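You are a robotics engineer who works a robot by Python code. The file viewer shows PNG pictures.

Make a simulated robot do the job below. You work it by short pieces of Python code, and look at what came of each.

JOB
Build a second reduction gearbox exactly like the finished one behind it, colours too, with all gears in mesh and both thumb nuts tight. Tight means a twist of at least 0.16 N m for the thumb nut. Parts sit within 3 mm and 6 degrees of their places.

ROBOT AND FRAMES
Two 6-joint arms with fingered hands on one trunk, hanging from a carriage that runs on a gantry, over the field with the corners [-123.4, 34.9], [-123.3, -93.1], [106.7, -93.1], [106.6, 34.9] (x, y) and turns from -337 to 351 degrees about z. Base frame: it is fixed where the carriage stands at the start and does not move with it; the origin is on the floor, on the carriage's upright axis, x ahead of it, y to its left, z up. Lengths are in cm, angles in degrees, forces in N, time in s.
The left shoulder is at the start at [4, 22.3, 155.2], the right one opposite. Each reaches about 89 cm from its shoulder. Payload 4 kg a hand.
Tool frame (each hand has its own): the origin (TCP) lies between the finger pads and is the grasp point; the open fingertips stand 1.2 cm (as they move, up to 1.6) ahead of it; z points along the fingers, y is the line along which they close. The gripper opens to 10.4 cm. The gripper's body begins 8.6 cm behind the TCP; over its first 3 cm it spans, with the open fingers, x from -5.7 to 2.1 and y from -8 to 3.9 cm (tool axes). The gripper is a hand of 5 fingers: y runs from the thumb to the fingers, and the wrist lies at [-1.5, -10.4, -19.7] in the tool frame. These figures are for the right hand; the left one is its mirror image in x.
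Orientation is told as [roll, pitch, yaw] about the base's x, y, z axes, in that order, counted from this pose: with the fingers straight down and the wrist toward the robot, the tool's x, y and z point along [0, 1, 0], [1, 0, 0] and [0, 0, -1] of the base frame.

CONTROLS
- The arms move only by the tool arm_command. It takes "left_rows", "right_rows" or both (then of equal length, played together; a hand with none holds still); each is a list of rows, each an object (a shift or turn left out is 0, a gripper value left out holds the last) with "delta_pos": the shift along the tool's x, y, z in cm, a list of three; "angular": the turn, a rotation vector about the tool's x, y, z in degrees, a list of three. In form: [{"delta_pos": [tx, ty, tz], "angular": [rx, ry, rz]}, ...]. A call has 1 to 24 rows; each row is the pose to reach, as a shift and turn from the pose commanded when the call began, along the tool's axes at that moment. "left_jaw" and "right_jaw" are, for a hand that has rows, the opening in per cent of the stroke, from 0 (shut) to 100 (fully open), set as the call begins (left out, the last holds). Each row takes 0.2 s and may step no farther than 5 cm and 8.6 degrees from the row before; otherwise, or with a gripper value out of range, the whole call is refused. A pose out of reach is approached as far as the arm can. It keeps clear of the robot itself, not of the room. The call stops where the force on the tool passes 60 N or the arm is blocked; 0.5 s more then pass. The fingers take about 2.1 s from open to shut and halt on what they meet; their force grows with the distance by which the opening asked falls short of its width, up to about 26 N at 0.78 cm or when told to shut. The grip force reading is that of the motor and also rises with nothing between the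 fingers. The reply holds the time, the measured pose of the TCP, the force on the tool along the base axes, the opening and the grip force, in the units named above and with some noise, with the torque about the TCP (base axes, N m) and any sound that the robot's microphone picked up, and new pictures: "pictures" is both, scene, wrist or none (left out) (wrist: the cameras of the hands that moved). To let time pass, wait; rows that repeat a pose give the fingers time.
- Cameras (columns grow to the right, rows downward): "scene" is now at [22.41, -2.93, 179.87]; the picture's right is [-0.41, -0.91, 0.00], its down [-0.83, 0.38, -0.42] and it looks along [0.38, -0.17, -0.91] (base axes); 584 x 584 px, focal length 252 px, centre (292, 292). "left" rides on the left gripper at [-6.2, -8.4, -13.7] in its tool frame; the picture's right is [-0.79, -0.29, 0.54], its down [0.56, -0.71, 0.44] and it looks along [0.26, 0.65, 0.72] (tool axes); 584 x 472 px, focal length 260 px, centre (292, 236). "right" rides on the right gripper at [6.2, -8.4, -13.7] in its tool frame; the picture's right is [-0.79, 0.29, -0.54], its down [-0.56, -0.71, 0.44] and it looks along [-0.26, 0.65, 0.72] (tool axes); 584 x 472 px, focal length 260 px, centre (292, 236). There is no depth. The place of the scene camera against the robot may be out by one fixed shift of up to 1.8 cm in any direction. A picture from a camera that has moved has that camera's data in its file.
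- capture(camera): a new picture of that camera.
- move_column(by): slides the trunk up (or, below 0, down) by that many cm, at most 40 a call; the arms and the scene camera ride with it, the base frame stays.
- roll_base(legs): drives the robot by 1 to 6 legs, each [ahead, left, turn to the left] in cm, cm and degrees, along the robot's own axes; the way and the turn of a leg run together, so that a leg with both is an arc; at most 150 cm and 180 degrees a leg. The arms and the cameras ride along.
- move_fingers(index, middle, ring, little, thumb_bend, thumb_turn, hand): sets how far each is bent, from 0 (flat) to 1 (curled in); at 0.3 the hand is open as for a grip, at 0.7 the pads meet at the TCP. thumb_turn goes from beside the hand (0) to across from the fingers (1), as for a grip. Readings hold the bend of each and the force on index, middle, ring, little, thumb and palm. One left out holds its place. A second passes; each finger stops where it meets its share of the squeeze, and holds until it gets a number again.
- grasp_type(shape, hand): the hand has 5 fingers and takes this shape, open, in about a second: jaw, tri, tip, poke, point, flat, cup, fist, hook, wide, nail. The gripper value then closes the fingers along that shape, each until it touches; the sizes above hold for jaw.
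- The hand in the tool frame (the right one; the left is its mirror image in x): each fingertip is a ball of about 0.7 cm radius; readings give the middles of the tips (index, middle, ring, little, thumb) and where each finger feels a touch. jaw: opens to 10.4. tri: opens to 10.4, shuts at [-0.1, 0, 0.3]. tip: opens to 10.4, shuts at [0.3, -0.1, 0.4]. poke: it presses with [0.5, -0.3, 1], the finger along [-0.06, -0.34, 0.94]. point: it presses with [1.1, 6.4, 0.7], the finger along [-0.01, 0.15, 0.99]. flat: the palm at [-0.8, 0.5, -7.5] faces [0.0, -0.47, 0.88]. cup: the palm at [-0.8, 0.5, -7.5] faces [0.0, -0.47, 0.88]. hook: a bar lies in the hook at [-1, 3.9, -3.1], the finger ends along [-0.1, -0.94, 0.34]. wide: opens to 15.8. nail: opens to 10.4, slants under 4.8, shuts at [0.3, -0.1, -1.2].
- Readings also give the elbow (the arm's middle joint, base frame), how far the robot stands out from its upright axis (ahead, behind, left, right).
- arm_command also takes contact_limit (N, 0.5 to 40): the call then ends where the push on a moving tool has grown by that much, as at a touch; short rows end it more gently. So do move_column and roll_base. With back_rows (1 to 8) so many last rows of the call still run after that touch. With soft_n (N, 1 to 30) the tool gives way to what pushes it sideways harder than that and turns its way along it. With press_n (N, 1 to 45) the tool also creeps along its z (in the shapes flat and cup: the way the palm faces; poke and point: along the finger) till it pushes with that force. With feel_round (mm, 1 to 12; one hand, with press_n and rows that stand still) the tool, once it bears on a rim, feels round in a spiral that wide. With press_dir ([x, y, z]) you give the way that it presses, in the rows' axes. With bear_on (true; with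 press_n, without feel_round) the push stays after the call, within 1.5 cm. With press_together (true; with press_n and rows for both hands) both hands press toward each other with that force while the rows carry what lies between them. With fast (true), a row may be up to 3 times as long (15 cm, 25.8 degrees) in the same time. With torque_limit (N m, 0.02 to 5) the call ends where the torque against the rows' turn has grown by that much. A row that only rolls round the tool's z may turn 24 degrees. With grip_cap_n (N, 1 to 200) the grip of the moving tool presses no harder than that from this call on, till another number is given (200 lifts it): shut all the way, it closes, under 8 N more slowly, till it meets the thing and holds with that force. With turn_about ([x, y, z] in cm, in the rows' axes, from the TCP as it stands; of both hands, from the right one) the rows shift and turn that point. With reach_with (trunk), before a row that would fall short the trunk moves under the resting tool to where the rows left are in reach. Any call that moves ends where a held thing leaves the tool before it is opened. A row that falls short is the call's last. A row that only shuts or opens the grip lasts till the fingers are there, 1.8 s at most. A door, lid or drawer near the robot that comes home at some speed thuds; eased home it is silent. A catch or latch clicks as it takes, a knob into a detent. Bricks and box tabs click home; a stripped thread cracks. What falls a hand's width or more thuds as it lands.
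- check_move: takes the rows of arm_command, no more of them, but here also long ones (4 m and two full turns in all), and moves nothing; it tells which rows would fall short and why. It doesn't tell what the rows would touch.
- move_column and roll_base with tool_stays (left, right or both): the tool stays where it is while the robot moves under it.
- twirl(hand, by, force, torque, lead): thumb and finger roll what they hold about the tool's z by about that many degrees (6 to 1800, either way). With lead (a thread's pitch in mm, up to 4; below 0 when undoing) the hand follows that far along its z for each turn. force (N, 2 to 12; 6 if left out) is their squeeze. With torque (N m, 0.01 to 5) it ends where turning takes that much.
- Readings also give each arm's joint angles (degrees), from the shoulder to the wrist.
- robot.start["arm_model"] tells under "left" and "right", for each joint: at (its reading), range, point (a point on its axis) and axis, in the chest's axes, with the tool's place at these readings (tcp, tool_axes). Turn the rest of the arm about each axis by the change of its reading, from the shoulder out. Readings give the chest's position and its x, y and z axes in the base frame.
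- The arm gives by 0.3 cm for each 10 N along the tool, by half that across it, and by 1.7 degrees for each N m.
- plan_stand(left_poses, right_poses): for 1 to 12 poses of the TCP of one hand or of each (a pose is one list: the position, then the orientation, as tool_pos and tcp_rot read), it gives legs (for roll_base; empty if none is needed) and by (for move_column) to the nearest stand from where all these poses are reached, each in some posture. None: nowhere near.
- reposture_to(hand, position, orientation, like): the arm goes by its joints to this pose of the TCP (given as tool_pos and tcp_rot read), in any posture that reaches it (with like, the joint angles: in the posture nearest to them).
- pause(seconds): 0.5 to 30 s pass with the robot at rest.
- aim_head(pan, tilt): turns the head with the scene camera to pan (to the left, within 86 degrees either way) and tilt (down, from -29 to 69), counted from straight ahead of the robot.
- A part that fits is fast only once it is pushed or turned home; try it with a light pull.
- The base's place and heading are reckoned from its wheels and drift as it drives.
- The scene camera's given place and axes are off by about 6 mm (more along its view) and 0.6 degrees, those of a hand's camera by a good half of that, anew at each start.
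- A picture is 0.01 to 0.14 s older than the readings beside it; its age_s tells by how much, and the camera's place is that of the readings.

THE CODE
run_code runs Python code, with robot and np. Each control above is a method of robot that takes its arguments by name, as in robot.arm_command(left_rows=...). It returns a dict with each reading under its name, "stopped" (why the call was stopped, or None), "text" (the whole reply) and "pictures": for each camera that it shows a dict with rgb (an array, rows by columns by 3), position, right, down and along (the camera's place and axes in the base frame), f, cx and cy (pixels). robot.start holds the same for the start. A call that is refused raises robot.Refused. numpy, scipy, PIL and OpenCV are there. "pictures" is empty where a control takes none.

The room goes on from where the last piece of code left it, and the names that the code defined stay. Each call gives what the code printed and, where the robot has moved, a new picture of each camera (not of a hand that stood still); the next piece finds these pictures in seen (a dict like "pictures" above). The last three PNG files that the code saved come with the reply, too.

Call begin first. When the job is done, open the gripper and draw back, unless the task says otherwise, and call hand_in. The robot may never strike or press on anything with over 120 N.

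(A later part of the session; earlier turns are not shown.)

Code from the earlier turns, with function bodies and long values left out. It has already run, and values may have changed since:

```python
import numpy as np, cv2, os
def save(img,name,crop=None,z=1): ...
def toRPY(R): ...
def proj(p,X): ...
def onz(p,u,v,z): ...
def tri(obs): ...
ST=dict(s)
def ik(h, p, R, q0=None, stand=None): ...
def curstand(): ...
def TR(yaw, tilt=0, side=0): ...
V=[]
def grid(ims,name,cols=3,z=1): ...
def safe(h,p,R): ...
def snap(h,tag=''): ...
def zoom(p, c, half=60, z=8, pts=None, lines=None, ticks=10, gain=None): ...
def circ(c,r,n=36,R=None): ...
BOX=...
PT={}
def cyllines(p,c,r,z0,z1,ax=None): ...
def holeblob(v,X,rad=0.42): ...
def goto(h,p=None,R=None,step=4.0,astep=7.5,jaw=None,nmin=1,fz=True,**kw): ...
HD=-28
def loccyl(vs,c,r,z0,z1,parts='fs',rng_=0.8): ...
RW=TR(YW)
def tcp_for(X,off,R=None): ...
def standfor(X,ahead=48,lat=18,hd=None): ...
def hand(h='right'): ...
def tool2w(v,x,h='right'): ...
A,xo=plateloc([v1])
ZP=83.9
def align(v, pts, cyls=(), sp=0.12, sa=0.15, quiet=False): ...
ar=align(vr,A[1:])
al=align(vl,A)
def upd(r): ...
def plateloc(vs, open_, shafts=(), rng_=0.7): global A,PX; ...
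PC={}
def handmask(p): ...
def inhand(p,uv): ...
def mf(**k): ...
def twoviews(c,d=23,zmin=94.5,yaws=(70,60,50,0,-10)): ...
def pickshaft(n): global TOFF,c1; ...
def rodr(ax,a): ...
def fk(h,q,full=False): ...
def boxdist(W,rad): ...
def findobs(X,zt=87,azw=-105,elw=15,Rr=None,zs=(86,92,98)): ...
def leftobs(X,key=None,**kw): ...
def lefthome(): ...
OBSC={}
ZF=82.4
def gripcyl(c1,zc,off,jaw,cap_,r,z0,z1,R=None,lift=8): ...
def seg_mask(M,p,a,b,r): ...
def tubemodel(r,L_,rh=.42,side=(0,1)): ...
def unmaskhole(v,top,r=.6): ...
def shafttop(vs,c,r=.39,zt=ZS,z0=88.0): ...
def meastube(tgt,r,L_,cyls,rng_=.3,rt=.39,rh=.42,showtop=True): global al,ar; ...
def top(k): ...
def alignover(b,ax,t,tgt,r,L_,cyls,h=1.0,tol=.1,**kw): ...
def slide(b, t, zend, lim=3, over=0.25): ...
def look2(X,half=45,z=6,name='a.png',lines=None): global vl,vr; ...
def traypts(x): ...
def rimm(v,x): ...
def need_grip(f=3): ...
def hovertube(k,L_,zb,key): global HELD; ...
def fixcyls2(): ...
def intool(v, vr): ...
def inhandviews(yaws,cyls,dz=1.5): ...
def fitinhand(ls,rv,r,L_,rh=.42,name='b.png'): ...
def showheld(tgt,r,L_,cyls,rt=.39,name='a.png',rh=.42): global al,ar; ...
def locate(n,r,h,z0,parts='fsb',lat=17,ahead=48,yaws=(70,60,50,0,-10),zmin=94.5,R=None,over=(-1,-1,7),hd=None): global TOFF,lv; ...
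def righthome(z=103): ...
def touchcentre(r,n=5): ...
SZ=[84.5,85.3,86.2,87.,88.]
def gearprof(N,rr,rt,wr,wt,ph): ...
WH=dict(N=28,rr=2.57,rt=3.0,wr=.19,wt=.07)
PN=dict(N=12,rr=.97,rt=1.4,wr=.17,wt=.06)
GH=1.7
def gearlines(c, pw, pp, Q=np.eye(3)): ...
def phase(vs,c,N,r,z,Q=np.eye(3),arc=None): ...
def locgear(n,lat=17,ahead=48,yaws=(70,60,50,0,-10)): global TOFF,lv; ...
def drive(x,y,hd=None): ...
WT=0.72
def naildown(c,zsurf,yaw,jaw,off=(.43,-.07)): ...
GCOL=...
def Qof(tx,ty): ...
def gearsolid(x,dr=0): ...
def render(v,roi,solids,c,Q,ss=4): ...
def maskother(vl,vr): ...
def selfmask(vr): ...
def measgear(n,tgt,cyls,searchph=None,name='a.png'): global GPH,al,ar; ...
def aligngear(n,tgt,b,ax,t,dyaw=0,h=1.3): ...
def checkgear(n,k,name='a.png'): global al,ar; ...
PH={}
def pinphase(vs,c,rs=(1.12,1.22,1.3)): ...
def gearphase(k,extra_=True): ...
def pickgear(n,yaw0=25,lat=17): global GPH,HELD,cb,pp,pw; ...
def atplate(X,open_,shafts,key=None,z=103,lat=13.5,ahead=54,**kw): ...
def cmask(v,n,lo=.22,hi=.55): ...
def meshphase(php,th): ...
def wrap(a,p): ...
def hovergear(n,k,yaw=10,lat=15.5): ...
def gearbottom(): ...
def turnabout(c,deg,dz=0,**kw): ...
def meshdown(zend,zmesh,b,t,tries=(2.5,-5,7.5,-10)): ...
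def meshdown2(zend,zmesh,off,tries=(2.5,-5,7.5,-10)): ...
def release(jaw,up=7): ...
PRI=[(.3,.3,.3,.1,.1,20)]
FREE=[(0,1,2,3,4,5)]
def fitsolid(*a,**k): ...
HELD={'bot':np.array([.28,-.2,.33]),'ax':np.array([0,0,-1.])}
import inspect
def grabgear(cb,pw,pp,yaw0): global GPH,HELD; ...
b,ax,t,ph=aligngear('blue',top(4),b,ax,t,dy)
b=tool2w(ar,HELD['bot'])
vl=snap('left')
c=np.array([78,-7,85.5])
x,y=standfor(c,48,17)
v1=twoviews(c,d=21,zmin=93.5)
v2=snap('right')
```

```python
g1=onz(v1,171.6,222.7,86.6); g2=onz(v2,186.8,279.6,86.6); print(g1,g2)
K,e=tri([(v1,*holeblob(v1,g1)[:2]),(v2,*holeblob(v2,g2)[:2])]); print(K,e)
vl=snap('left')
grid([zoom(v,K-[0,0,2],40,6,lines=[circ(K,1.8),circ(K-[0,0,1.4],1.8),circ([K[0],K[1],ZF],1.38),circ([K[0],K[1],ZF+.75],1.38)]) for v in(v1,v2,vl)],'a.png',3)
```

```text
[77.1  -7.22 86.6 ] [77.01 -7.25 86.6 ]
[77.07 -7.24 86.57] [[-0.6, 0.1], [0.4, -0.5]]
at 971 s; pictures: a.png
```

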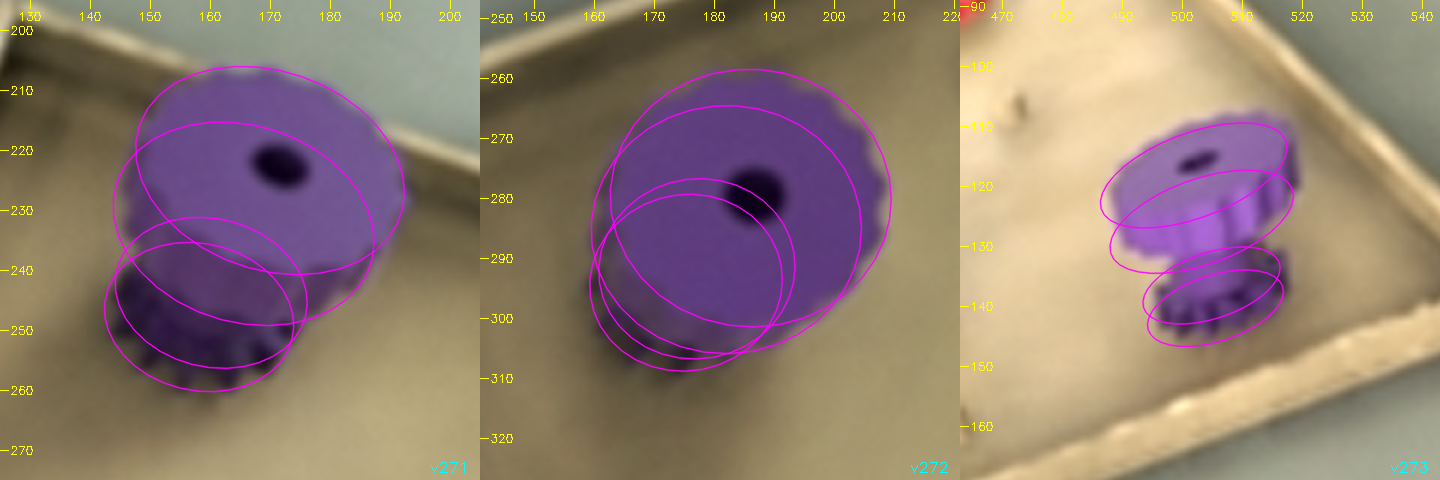

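```python
PT['knob']=K.copy(); KH=4.2
kb=np.array([K[0],K[1],ZF])
for N in (10,12,13,14,15,16,18): print(N,phase([v1,v2],kb,N,1.72,KH))
def knobsolid(x): return [(gearprof(ph=x[5],**PN),.02,.78),(circ([0,0,0],.8),.78,2.8),(circ([0,0,0],1.72),2.8,KH)]
FREE[0]=(0,1,5); print(PRI)
x,D_=fitsolid([v1,v2],'purple',np.r_[kb,0,0,0],knobsolid,1.8,KH,[(v,np.array(holeblob(v,K)[:2])) for v in(v1,v2)],searchph=15); print(x)
def knoblines(b,ph,Q=np.eye(3)): return [b+(gearprof(ph=ph,**PN)+[0,0,z])@Q.T for z in(.02,.78)]+[circ(b+Q@[0,0,z],r,R=Q) for z,r in((KH,.42),(KH,1.75),(2.8,1.75))]
grid([zoom(v,K-[0,0,2],35,9,lines=knoblines(x[:3],x[5])) for v in(v1,v2)],'a.png',2)
print(BOX)
```

```text
10 (np.float64(0.940351173082548), [(np.float64(0.3), np.float64(0.06)), (np.float64(15.7), np.float64(0.01))])
12 (np.float64(9.475871297736145), [(np.float64(-10.1), np.float64(0.04)), (np.float64(7.0), np.float64(0.06))])
13 (np.float64(-0.9424055693267046), [(np.float64(-12.2), np.float64(0.12)), (np.float64(0.8), np.float64(0.17))])
14 (np.float64(2.9798943619335896), [(np.float64(3.2), np.float64(0.47)), (np.float64(2.8), np.float64(0.44))])
15 (np.float64(5.2279554338022285), [(np.float64(5.2), np.float64(0.1)), (np.float64(-6.9), np.float64(0.07))])
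16 (np.float64(5.8281684787232875), [(np.float64(6.6), np.float64(0.03)), (np.float64(2.7), np.float64(0.01))])
18 (np.float64(5.811196756970166), [(np.float64(3.2), np.float64(0.02)), (np.float64(7.8), np.float64(0.02))])
[(0.3, 0.3, 0.3, 0.1, 0.1, 20)]
[77.09 -7.21 82.4   0.    0.    0.94]
{'table': ((75, -5, 41), (58, 31.5, 41.3), 0), 'ref': ((65.1, 13.7, 87.6), (13.7, 1.6, 3.9), 21.8), 'plate': ((49.5, -14.6, 87), (14.2, 5.7, 4.3), 119), 'tray': ((97.2, -18.6, 85), (24.4, 15.4, 3.2), 0), 'ref2': ((65.4, 12.6, 85), (14.2, 5.8, 3.6), 21.8)}
at 971 s; pictures: a.png
```

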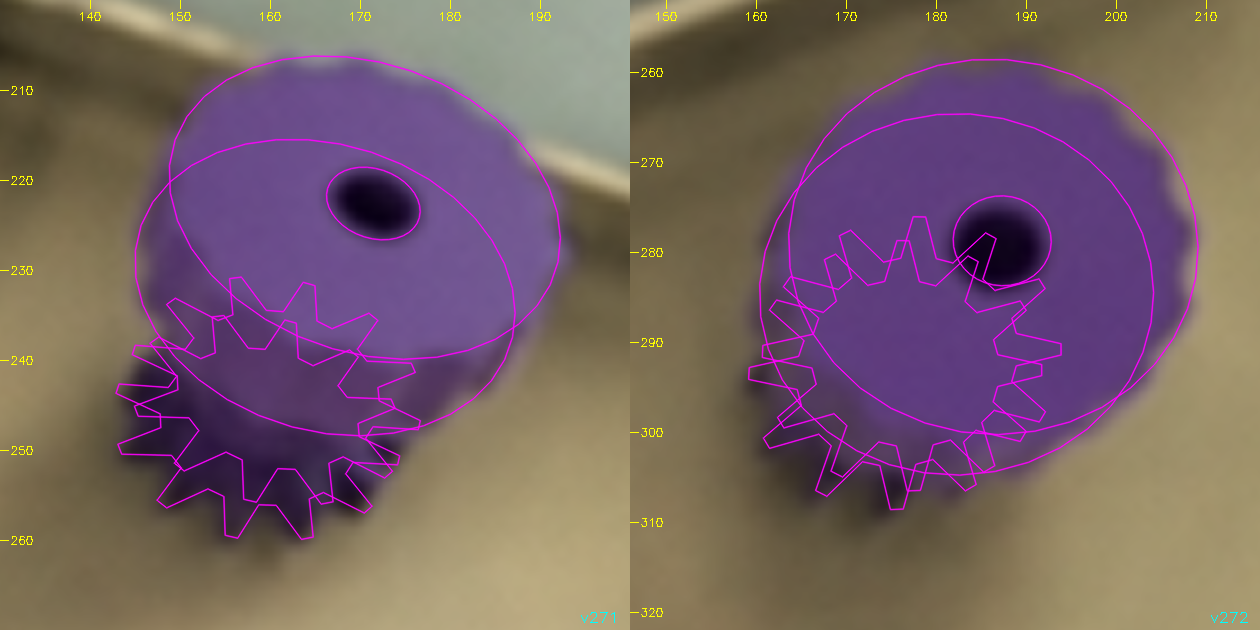

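```python
for lat in (13.5,18,22,26):
  for ahead in (54,48):
    x_,y_=standfor(PC['pin'],ahead,lat)
    for yaw in(-45,):
        q,e,el=ik('right',np.r_[PC['pin'][:2],88],TR(yaw),q0=[10,0,0,90,0,-70,0],stand=[x_,y_,HD,138]); print(lat,ahead,yaw,q.round(0),round(e,2))
K[:2]=(K[:2]+x[:2])/2
gripcyl(K,85.9,(-.15,-.05,.4),60,8,1.72,85.2,86.6)
print(touchcentre(1.72,3))
```

```text
13.5 54 -45 [ 10. -23.   0.  82. -36. -59.  24.] 0.24
13.5 48 -45 [  1. -23.   0.  94. -31. -60.  17.] 2.52
18 54 -45 [ 10. -18.   0.  86. -30. -61.  21.] 0.0
18 48 -45 [ -0. -21.   0.  97. -31. -61.  16.] 0.0
22 54 -45 [ 10. -12.   0.  88. -24. -62.  20.] 0.0
22 48 -45 [  0. -14.   0.  99. -24. -63.  16.] 0.0
26 54 -45 [ 10.  -6.   0.  89. -18. -63.  19.] 0.0
26 48 -45 [  0.  -7.   0. 101. -18. -65.  17.] 0.0
  tips [0.75 1.89 0.38] [-1.03  2.04  0.34] [ 0.03 -2.34  0.27] w 2.73 g 7.8 ff [3.6, 3.6, 0.0, 0.0, 7.0, 0.1] F [0.1, -0.1, -0.2] T [0.03, 0.0, 0.01] [('right_touch', [[0.53, 1.54, 0.33], [-0.83, 1.54, 0.45], None, None, [-0.09, -1.9, 0.29]])]
  tips [0.75 1.89 0.38] [-1.03  2.04  0.34] [ 0.03 -2.34  0.27] w 2.73 g 7.9 ff [3.6, 3.7, 0.2, 0.0, 7.2, 0.0] F [0.0, -0.6, -0.2] T [-0.01, 0.02, 0.02] [('right_touch', [[0.56, 1.51, 0.44], [-0.86, 1.51, 0.38], None, None, [-0.15, -1.92, 0.25]])]
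  tips [0.75 1.89 0.38] [-1.03  2.04  0.34] [ 0.03 -2.34  0.27] w 2.73 g 7.5 ff [3.6, 3.7, 0.1, 0.0, 7.0, 0.1] F [0.2, 0.3, -0.1] T [-0.01, 0.0, 0.03] [('right_touch', [[0.6, 1.46, 0.38], [-0.95, 1.52, 0.42], None, None, [-0.1, -1.87, 0.31]])]
  touch [[0.6, 1.52, 0.44], [-0.87, 1.51, 0.38], [-0.07, -1.9, 0.33]] centre [-0.13 -0.11  1.79]
(array([-0.13, -0.11]), array([0.44, 0.38, 0.33]))
at 980 s; pictures: scene, right, a.png
```

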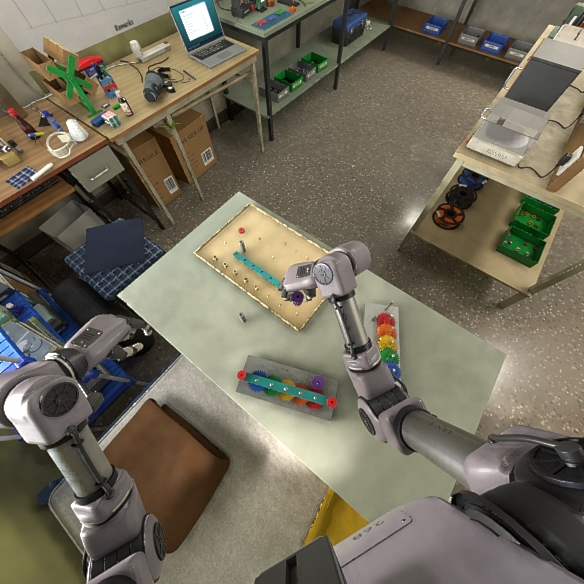

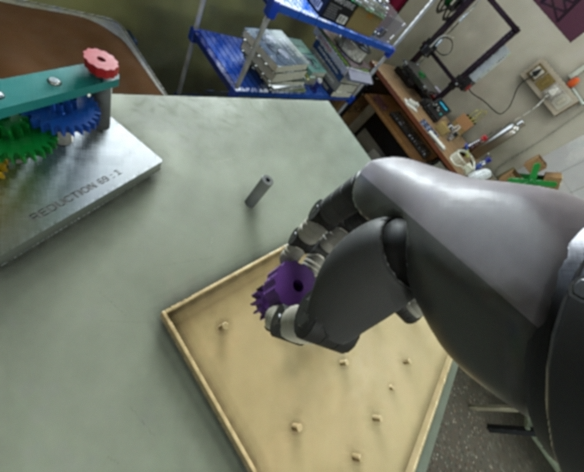

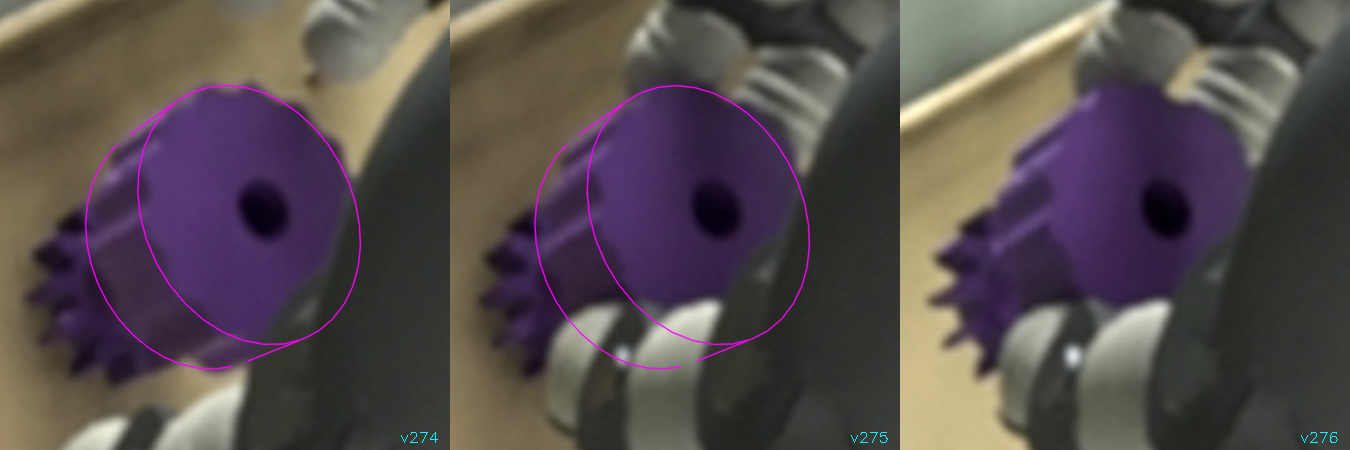

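```python
HELD={'bot':np.array([-.13,-.11,3.9]),'ax':np.array([0,0,-1.])}; GPH=.5-29.2
RK=TR(-45)
X=PC['pin']; righthome(106); lefthome(); drive(*standfor(X,52,23),HD if abs(curstand()[2]-HD)>1.5 else None)
goto('right',[X[0]-3,X[1]-4.5,101],RW); upd(robot.pause(seconds=.5)); v=snap('right'); selfmask(v); plateloc([v],[],range(4))
goto('right',[A[0][0]+4,A[0][1]-7,99],RW); upd(robot.pause(seconds=.5)); va=snap('right'); selfmask(va); va=align(va,[],fixcyls2())
c0=np.r_[A[0][:2],ZP]; print(phase([va],c0,28,2.78,WT))
print(safe('right',np.r_[PC['pin'][:2],99],RK), safe('right',np.r_[PC['pin'][:2],88],RK))
goto('right',np.r_[PC['pin'][0]+3,PC['pin'][1]-3,99],RK); upd(robot.pause(seconds=.5)); vb=snap('right'); selfmask(vb); vb=align(vb,[],fixcyls2()); print(phase([vb],c0,28,2.78,WT))
pr,_=phase([va,vb],c0,28,2.78,WT); print(pr,PH[0])
grid([zoom(v,c0+[0,0,.7],50,6,lines=gearlines(c0,pr,pr)[:1]+cyllines(v,PC['pin'],.39,ZP,87.4)) for v in(va,vb)],'a.png',2); hand()
```

```text
drive None [ 20.75  24.36 -27.96 138.08] []
  plate [-0.03  0.01  0.  ] 0.89 [(277, 84, 0.33)]
  align right [-0.01 -0.01  0.   -0.03 -0.05  0.02] holes [] edges [14, 12, 16, 8, 0, 0, 18]
(np.float64(-4.480947492288211), [(np.float64(-4.5), np.float64(0.37))])
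(False, "right hand would fall short: row 1 (row 1: the arm would meet the robot's body; short by 0.8 cm and 7.0 degrees; the last pose is in reach with the trunk moved by 15.0 cm; with reach_with the robot looks for a place from which the rows are in reach)\nright fingertips at the last pose, as now bent (base frame): [[57.7, -21.0, 98.5], [56.6, -22.3, 98.5], [53.7, -21.8, 105.5], [52.3, -22.7, 106.0], [54.3, -18.4, 98.6]]") (True, 'every row is in reach\nright fingertips at the last pose, as now bent (base frame): [[57.8, -21.1, 87.5], [56.6, -22.4, 87.5], [53.7, -21.8, 94.5], [52.4, -22.8, 95.0], [54.3, -18.5, 87.6]]')
  align right [-0.03  0.02  0.   -0.03 -0.03 -0.03] holes [] edges [16, 15, 0, 0, 0, 0, 19]
(np.float64(-4.129200130758845), [(np.float64(-4.1), np.float64(0.36))])
-4.307599897798975 -3.5156978569073636
  tips [0.75 1.89 0.38] [-1.03  2.04  0.34] [ 0.03 -2.36  0.28] w 2.68 g 7.8 ff [4.2, 3.5, 0.0, 0.1, 7.3, 0.0] F [-0.1, 1.0, -0.5] T [-0.03, -0.01, -0.01] [('right_touch', [[0.59, 1.44, 0.36], [-0.92, 1.57, 0.4], None, None, [-0.08, -1.88, 0.31]])]
at 991 s; pictures: scene, right, left, a.png
```

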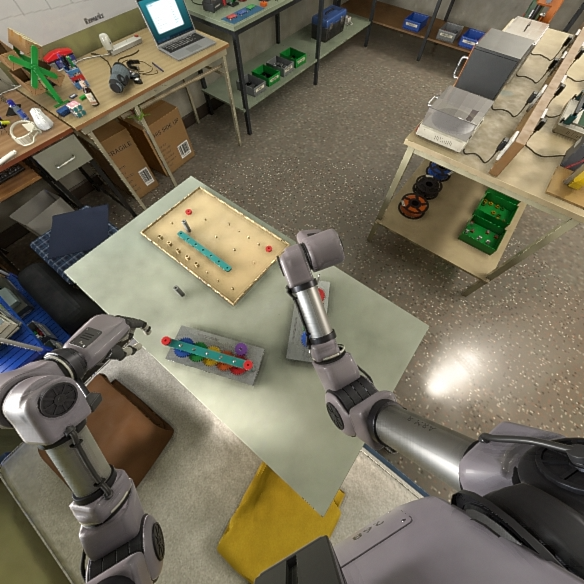

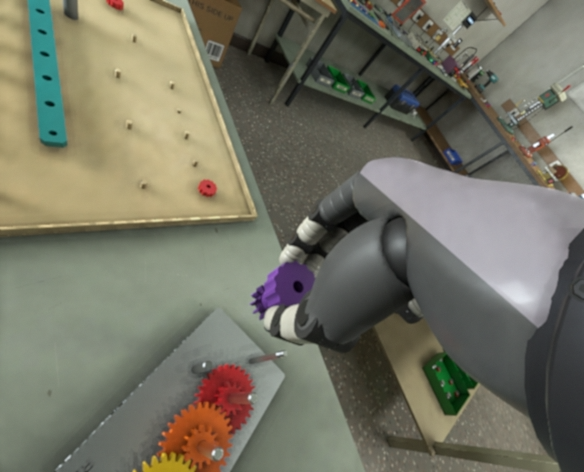

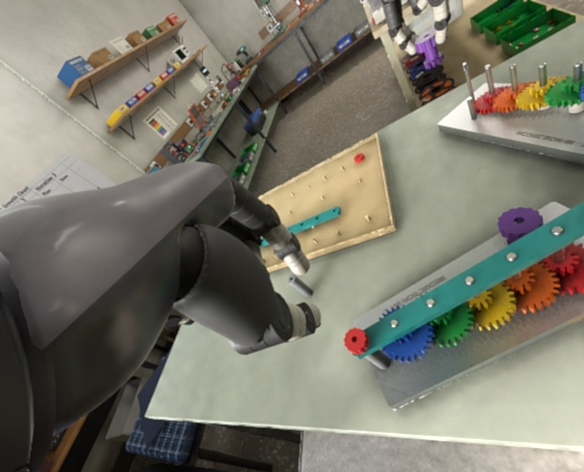

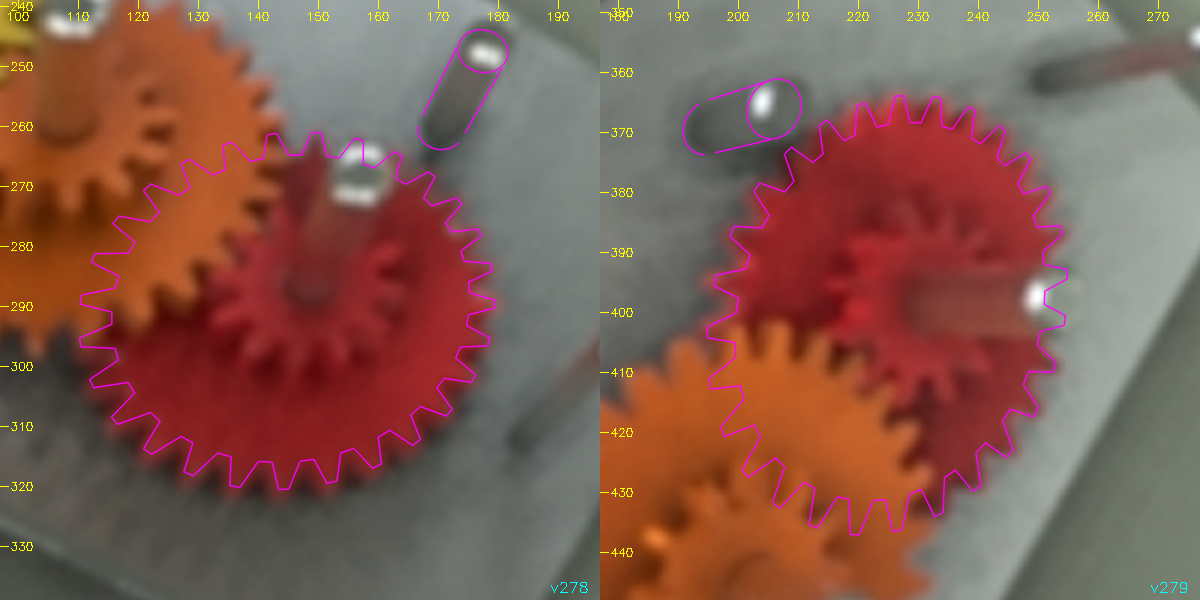

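```python
th=np.degrees(np.arctan2(*(A[0]-PC['pin'])[1::-1])); wantk=th-7/3*wrap(pr-th-180-180/28,360/28); yawk=-45+wrap(wantk-(GPH-45),30); 
if yawk>-42: yawk-=30
print(th,wantk,yawk); RK=TR(yawk)
for lat,ahead in((26,52),(29,52),(32,52),(29,56)):
    x_,y_=standfor(PC['pin'],ahead,lat); print(lat,ahead,[ik('right',np.r_[PC['pin'][:2],z],RK,stand=[x_,y_,HD,138])[0].round(0) for z in(88,96)])
print(ST['right_joint angles'])
drive(*standfor(PC['pin'],53,30))
print([safe('right',np.r_[PC['pin'][:2],z],RK)[0] for z in(88,92,96,99)])
```

```text
-150.8992426899337 -147.94640920491466 -59.246409204914656
26 52 [array([  8., -10.,   0.,  89., -30., -66.,  35.]), array([ 11., -12.,   0., 101., -30., -79.,  27.])]
29 52 [array([  8.,  -5.,   0.,  90., -25., -66.,  34.]), array([ 11.,  -6.,   0., 102., -24., -80.,  28.])]
32 52 [array([  8.,  -0.,   0.,  90., -20., -67.,  34.]), array([ 11.,  -1.,   0., 102., -19., -80.,  29.])]
29 56 [array([ 14.,  -4.,   0.,  81., -25., -65.,  36.]), array([ 17.,  -5.,   0.,  93., -24., -78.,  30.])]
[17.7, -10.7, 0.0, 98.9, -20.7, -80.1, 13.8]
drive None [ 23.18  30.99 -27.96 138.11] []
[True, True, True, True]
at 992 s; pictures: scene, right, left
```

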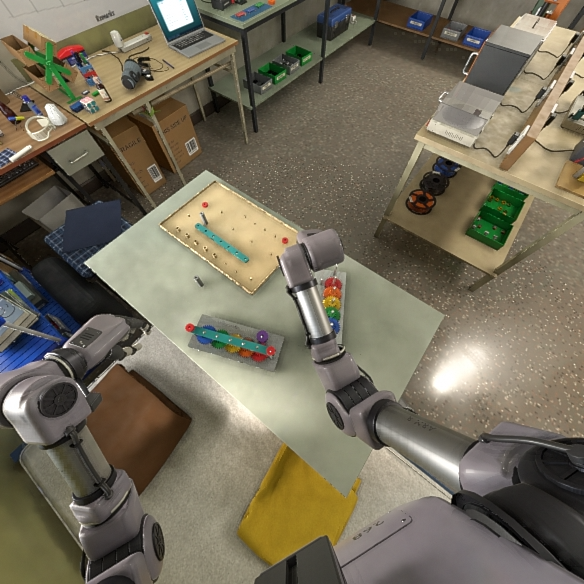

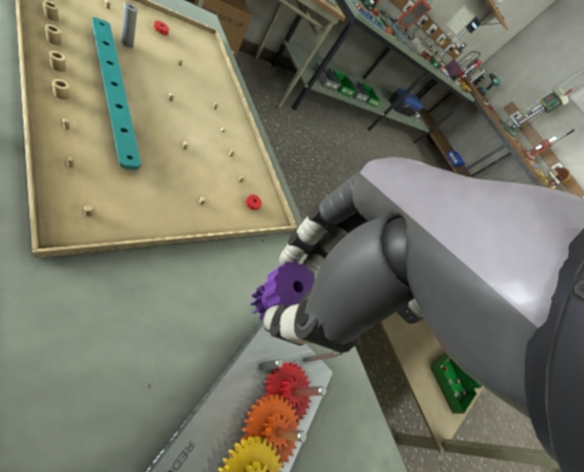

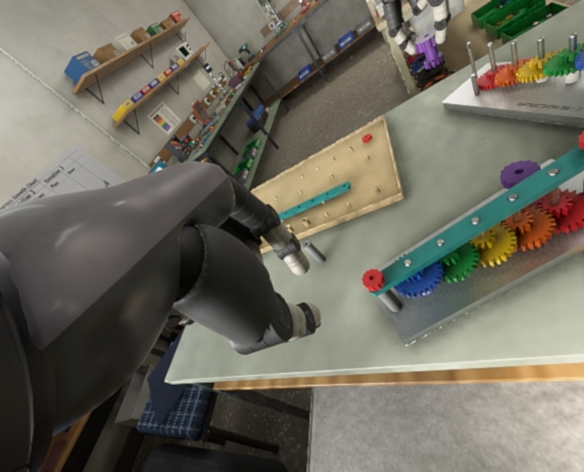

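```python
X=PC['pin']; goto('right',[X[0]+2,X[1]+1,99],RK); upd(robot.pause(seconds=.5)); v=snap('right'); selfmask(v); plateloc([v],[],range(4))
PINZ=87.4; tp=np.r_[PC['pin'][:2],PINZ]
cand=findobs(tp,zt=88,azw=-120,Rr=RK,zs=(88,94,99)); print([(c[1].round(1),np.round(c[3:],0)) for c in cand])
```

```text
plate [ 0.29 -0.6   0.14] 0.58 [(280, 36, 0.38)]
[(array([75.9, -5.2, 95.3]), array([-117.,   20.,   38.])), (array([76.1, -4.9, 95.1]), array([-117.,   19.,   38.])), (array([75.3, -2.8, 95.9]), array([-113.,   19.,   39.])), (array([70.7,  1.3, 99.5]), array([-102.,   13.,   40.]))]
at 994 s; pictures: scene, right
```

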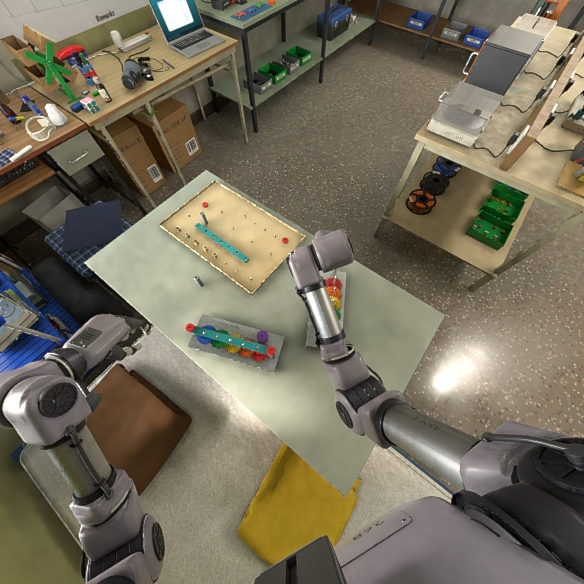

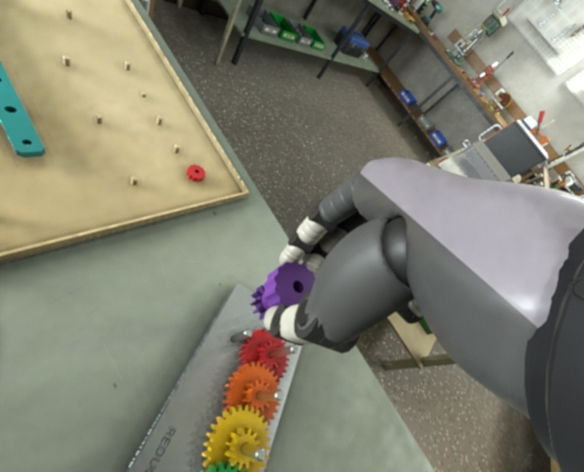

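```python
PX=np.zeros(3); vs=[]
for d,yw in(((-3,-4.5),29.2),((3,-3),-20)):
    goto('right',[X[0]+d[0],X[1]+d[1],100],TR(yw)); upd(robot.pause(seconds=.5)); v=snap('right'); selfmask(v); vs.append(v)
plateloc(vs,[],range(4),rng_=.3)
tp=np.r_[PC['pin'][:2],PINZ]; t_=loccyl(vs,tp,.39,ZP+.3,PINZ,'s',.2)
grid([zoom(v,np.r_[A[0][:2],86],70,4,lines=sum([cyllines(v,c,r,z0,z1) for c,r,z0,z1 in fixcyls2()+[(PC['pin'],.39,ZP,PINZ)]],[])) for v in vs],'a.png',2)
```

```text
plate [-0.02  0.06  0.21] 0.75 [(281, 86, 0.39), (282, 52, 0.46)]
loc [ 55.96 -20.17] shift [0.02 0.01] score 0.95 [(281, 24, 0.22), (282, 24, 0.29)]
at 999 s; pictures: scene, right, a.png
```

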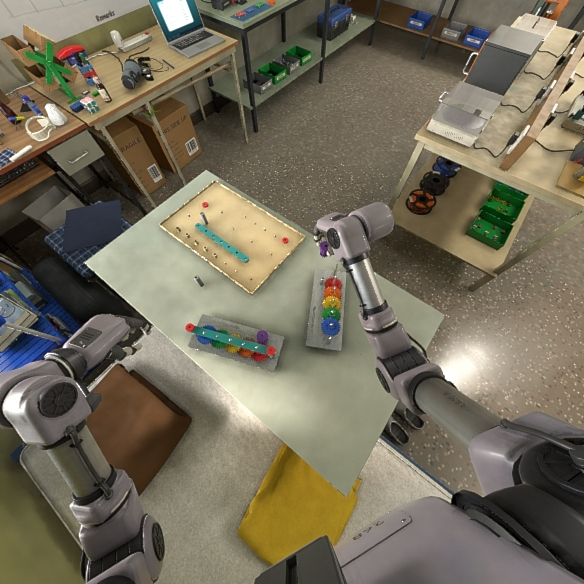

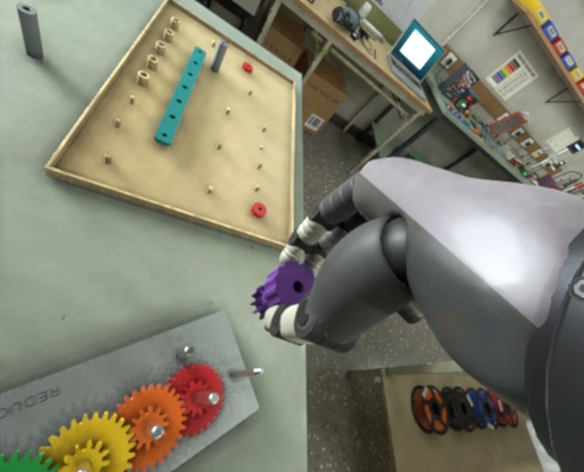

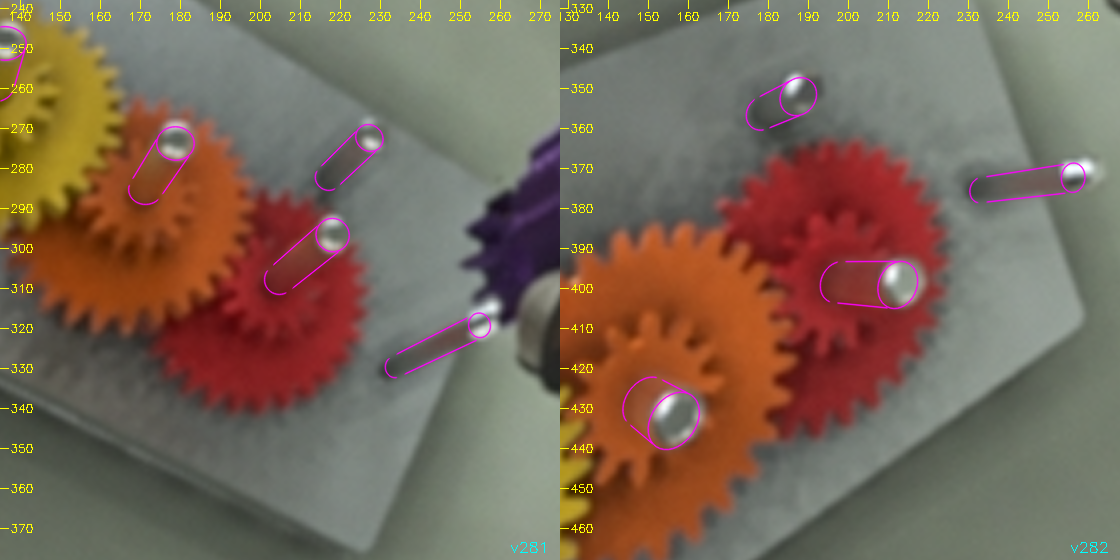

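```python
tp=np.r_[t_[:2],PINZ]; PC['pin'][:2]=t_[:2]
goto('right',np.r_[tp[:2]+[1,0],99],RK)
OBSC['K']=(np.array(curstand()),cand[0]); leftobs(tp,'K')
goto('right',tcp_for(tp+[0,0,4.5],HELD['bot'],RK),RK); goto('right',tcp_for(tp+[0,0,1.5],HELD['bot'],RK),RK,step=1,contact_limit=3)
def measknob(searchph=None):
    global ar,al,GPH
    upd(robot.pause(seconds=0.5)); vr=snap('right'); vl=snap('left'); maskother(vl,vr); selfmask(vr)
    b0=tool2w(vr,HELD['bot']); a0=vr['Rt']@HELD['ax']; vv=[]
    for v in(vr,vl):
        w=dict(v); M=handmask(v).copy(); cv2.fillConvexPoly(M,cv2.convexHull(np.vstack([proj(v,circ(b0+a0*z,r)) for z,r in((-.2,1.7),(4.3,2.1))]).astype(np.int32)),1); w['mask']=M
        a=align(w,[],fixcyls2()+[(tp,.39,84.3,87.1)]); a['mask0']=v['mask']; vv.append(a)
    t=shafttop(vv,tp,.39,PINZ,84.5)
    ar,al=[dict(a,mask=a['mask0']) for a in vv]
    b0=tool2w(ar,HELD['bot']); a0=ar['Rt']@HELD['ax']; yaw=toRPY(ar['Rt'])[2]; hb=holeblob(ar,b0+a0*KH)
    x,D_=fitsolid([ar,al],'purple',np.r_[b0,a0[:2]/a0[2],GPH+yaw],knobsolid,1.8,KH,[(ar,np.array(hb[:2]))] if hb else [],searchph=searchph,free=(0,1,2,3,4,5),prior=(.2,.2,.15,.03,.03,10))
    Q=Qof(x[3],x[4]); ax=Q[:,2]; b=x[:3]; HELD['bot']=(b-ar['pt'])@ar['Rt']; HELD['ax']=ax@ar['Rt']; GPH=x[5]-yaw
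    print('  knob in tool',HELD['bot'],'tilt',np.degrees(x[3:5]),'phase',round(x[5],1),'err',wrap(wantk-x[5],30),'vs target',b-t,'hole res',proj(ar,b+ax*KH)-hb[:2] if hb else None)
    ims=[zoom(v,b+[0,0,1],h_,580/2/h_,lines=knoblines(b,x[5],Q)+cyllines(v,t,.39,t[2]-3.5,t[2]),ticks=0) for v,h_ in((ar,58),(al,29))] if 0 else [zoom(ar,b+[0,0,1],58,5,lines=knoblines(b,x[5],Q)+cyllines(ar,t,.39,t[2]-3.5,t[2]),ticks=0),zoom(al,b+[0,0,.5],29,10,lines=knoblines(b,x[5],Q)+cyllines(al,t,.39,t[2]-3.5,t[2]),ticks=0)]
    for v,roi,m,ok in D_:
        R_=render(v,roi,knobsolid(x),b,Q); im=(np.dstack([m,R_,~ok*.4])*255).astype(np.uint8); k=290/max(im.shape[:2]); ims.append(cv2.resize(im,None,fx=k,fy=k))
    sm=np.zeros((580,290,3),np.uint8)
    for j,im in enumerate(ims[2:]): sm[290*j:290*j+im.shape[0],:im.shape[1]]=im
    save(np.hstack(ims[:2]+[sm]),'a.png'); return b,ax,t,x[5]
b,ax,t,ph=measknob(9); hand()
```

```text
obs az -117 el 20 d 38 [75.85 -5.24 95.35]
  align right [ 0.04  0.13 -0.   -0.   -0.04  0.03] holes [] edges [0, 17, 15, 0, 0, 0, 0, 3]
  align left [-0.05  0.06 -0.    0.    0.1   0.  ] holes [] edges [8, 18, 0, 0, 0, 0, 6, 19]
  target [0.03 0.05] [(283, 5, 0.16), (284, 24, 0.37)]
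  knob in tool [-0.14 -0.08  4.01] tilt [-3.98 -8.72] phase -86.6 err -1.3587501780066304 vs target [-0.03  0.06  1.43] hole res [ 4.3  -0.17]
  tips [0.62 1.93 0.42] [-1.03  2.04  0.34] [ 0.03 -2.36  0.28] w 2.78 g 8.2 ff [3.8, 4.1, 0.0, 0.1, 7.5, 0.1] F [-0.3, 0.2, 0.2] T [0.02, 0.02, -0.01] [('right_touch', [[0.63, 1.52, 0.43], [-0.88, 1.48, 0.42], None, None, [-0.18, -1.83, 0.28]])]
at 1007 s; pictures: scene, right, left, a.png
```

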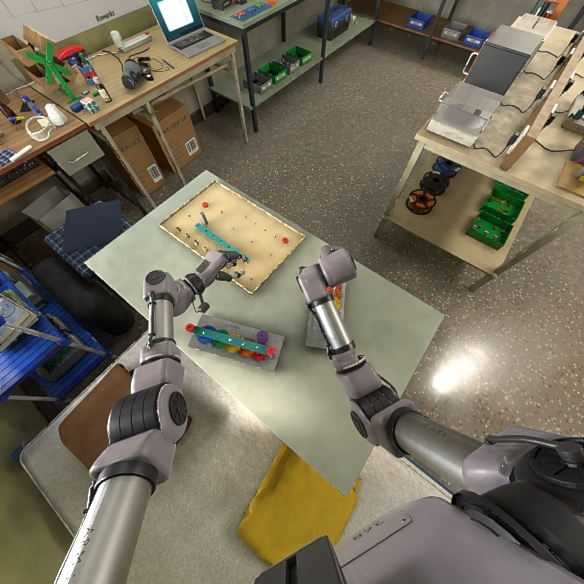

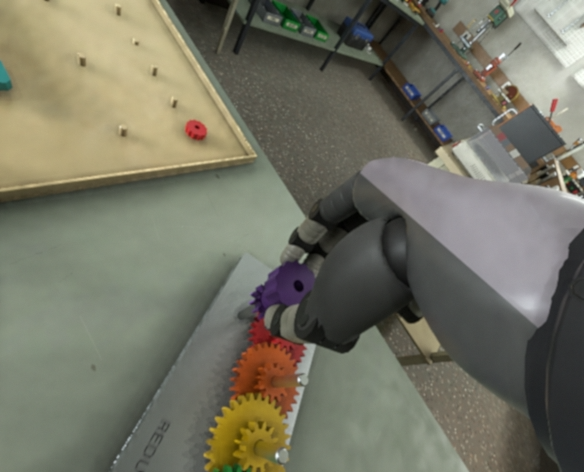

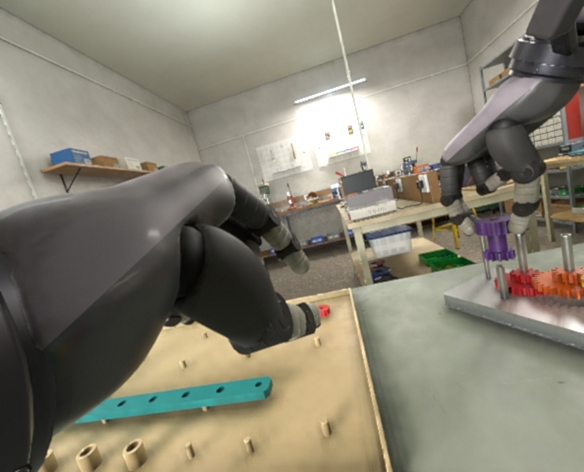

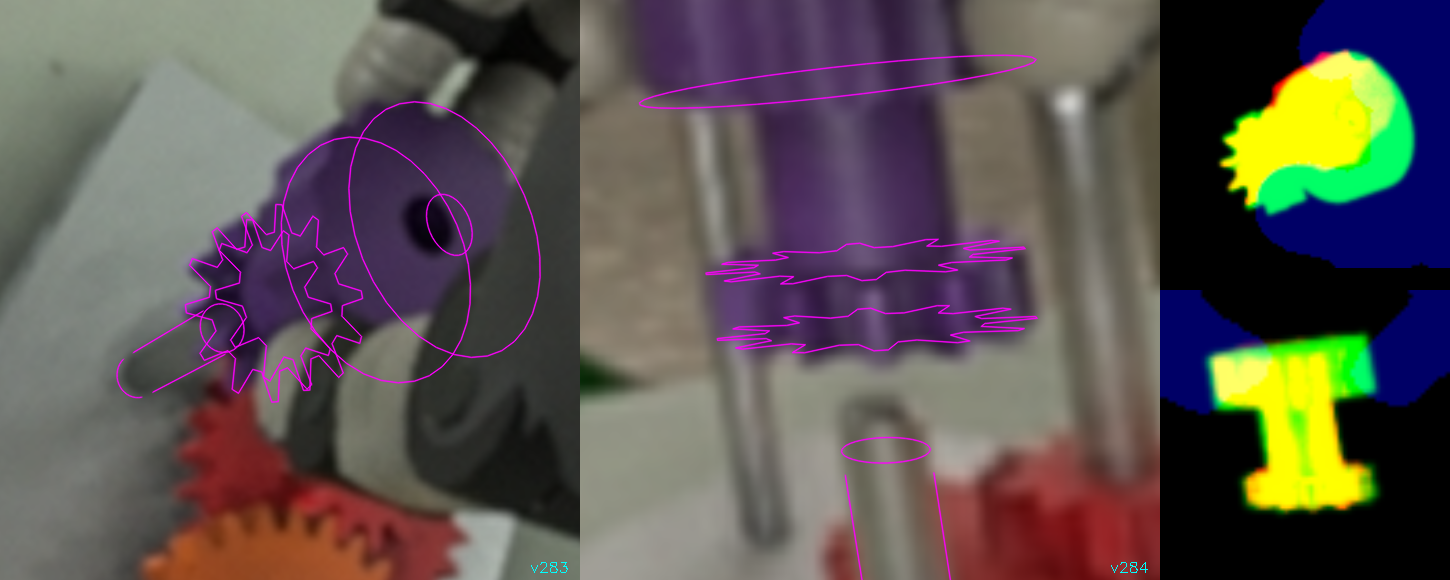

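```python
PINZ=87.9; tp[2]=PINZ
src=inspect.getsource(measknob).replace("free=(0,1,2,3,4,5)","free=(0,1,2,5)")
exec(src)
HELD={'bot':np.array([-.13,-.11,3.9]),'ax':np.array([0,0,-1.])}
b,ax,t,ph=measknob(6)
```

```text
align right [ 0.03  0.12 -0.   -0.02 -0.04  0.02] holes [] edges [0, 17, 14, 0, 0, 0, 0, 2]
  align left [-0.06  0.05 -0.    0.01  0.1   0.  ] holes [] edges [7, 19, 0, 0, 0, 0, 6, 19]
  target [0.01 0.02] [(285, 3, 0.13), (286, 24, 0.35)]
  knob in tool [-0.39  0.09  4.03] tilt [-0.14 -0.18] phase -90.0 err 2.098631061292778 vs target [-0.14 -0.17  0.91] hole res [-0.01  0.09]
at 1008 s; pictures: scene, a.png
```

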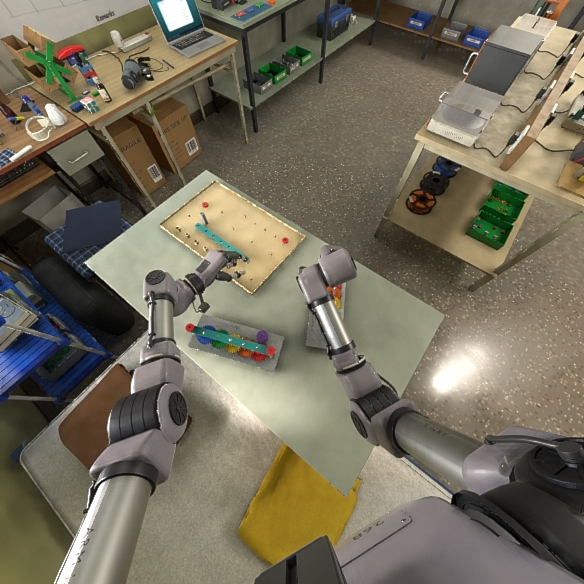

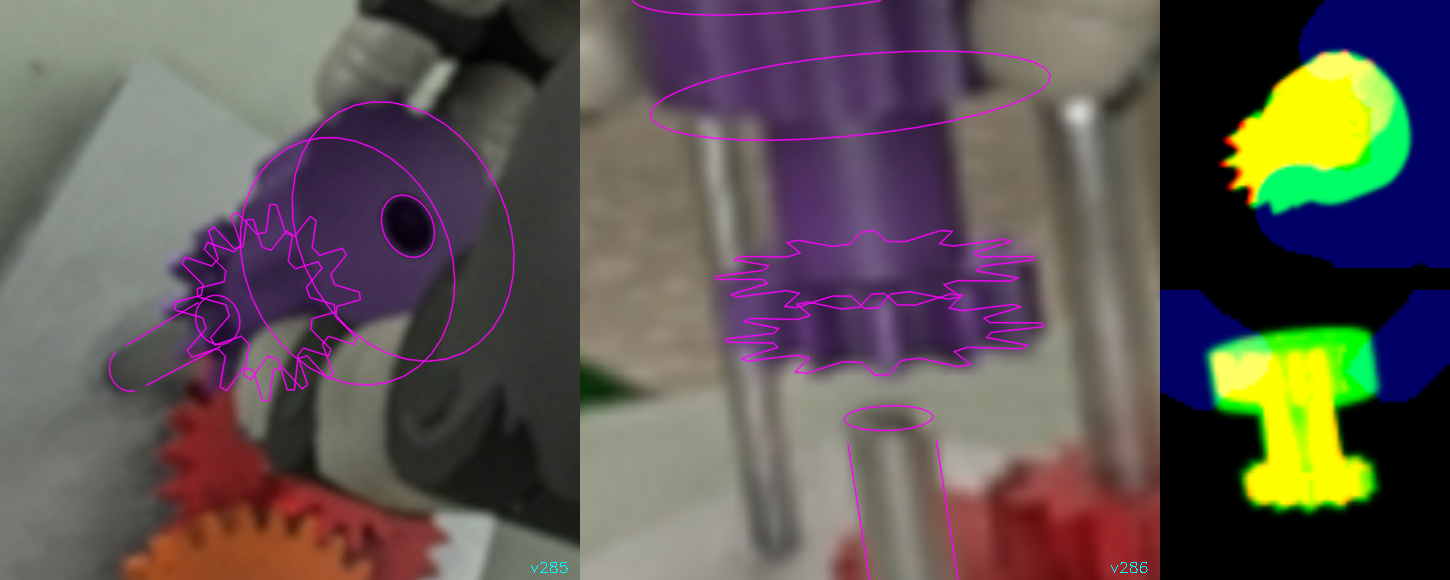

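```python
print(PN)
vv=[V[271],V[272],V[274]] if isinstance(V,(dict,list)) else None
for v in vv:
    if 'mask' not in v: pass
for KH in(4.1,4.2,4.3,4.4,4.5):
    def knobsolid(x): return [(gearprof(ph=x[5],**PN),.02,.78),(circ([0,0,0],.75),.78,KH-1.4),(circ([0,0,0],1.68),KH-1.4,KH)]
    out=[]
    for v in vv:
        hb=holeblob(v,K)
        x_,D_=fitsolid([v],'purple',np.r_[kb,0,0,0],knobsolid,1.8,KH,[],free=(0,1,5))
        d=(render(v,D_[0][1],knobsolid(x_),x_[:3],np.eye(3))-D_[0][2])[D_[0][3]]
        out.append((x_[[0,1,5]].round(2).tolist(),(proj(v,x_[:3]+[0,0,KH])-hb[:2]).round(1).tolist(),round(float((d**2).sum()),1)))
    print(KH,out)
```

```text
{'N': 12, 'rr': 0.97, 'rt': 1.4, 'wr': 0.17, 'wt': 0.06}
4.1 [([77.1, -7.14, -0.42], [-0.1, -0.2], 50.7), ([77.1, -7.19, 1.4], [0.3, -0.9], 51.6), ([77.3, -7.26, 2.98], [-0.5, -1.0], 146.9)]
4.2 [([77.09, -7.19, 1.39], [-0.1, -0.3], 57.8), ([77.08, -7.21, -2.93], [0.4, -0.9], 59.9), ([77.27, -7.26, 2.94], [0.1, -1.2], 161.2)]
4.3 [([77.09, -7.25, -1.98], [0.1, -0.5], 72.5), ([77.04, -7.23, -2.53], [0.4, -0.9], 68.4), ([77.25, -7.26, 2.84], [0.7, -1.5], 177.8)]
4.4 [([77.09, -7.27, -1.04], [0.4, -1.0], 89.1), ([77.0, -7.24, -2.22], [0.4, -1.0], 77.2), ([77.23, -7.26, 2.56], [1.4, -2.0], 197.3)]
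4.5 [([77.08, -7.32, -2.87], [0.5, -1.3], 112.9), ([77.0, -7.24, -1.38], [0.7, -1.4], 89.3), ([77.23, -7.26, 8.8], [2.3, -2.5], 226.5)]
at 1008 s; pictures: none, as the robot has not moved
```

```python
KH=4.2
HELD={'bot':np.array([-.18,-.07,4.0]),'ax':np.array([0,0,-1.])}; b=(tool2w(ar,HELD['bot'])+gearbottom())/2; print(b-t)
zb=meshdown(ZP, ZP+WT, b, t, tries=(4,-8,12,-16))
look2([tp[0],tp[1],ZP+2],50,6)
```

```text
[-0.05 -0.01  0.92]
  tips [0.62 1.93 0.42] [-1.03  2.04  0.34] [ 0.06 -2.44  0.38] w 2.65 g 8.1 ff [3.2, 4.6, 0.0, 0.1, 7.6, 0.0] F [0.3, 0.0, -0.6] T [-0.01, -0.01, 0.0] [('right_touch', [[0.59, 1.46, 0.37], [-0.89, 1.47, 0.46], None, None, [-0.06, -1.74, 0.33]])]
bottom at 84.97 wanted 84.97
   ["stopped in row 13 (right hand): the force on the tool changed by as much as was asked; the commanded pose now lies on the row's line, as far along as the tool got"]
STOPPED stopped in row 13 (right hand): the force on the tool changed by as much as was asked; the commanded pose now lies on the row's line, as far along as the tool got
  tips [0.62 1.93 0.42] [-1.03  2.04  0.34] [-0.01 -2.36  0.28] w 2.82 g 7.8 ff [3.0, 4.6, 0.1, 0.0, 7.7, 0.0] F [-0.2, 1.4, 0.3] T [0.01, -0.03, 0.0] [('right_touch', [[0.65, 1.42, 0.36], [-0.94, 1.55, 0.38], None, None, [-0.12, -1.89, 0.22]])]
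try 0 bottom 83.98 end 83.9
at 1016 s; pictures: scene, right, a.png
```

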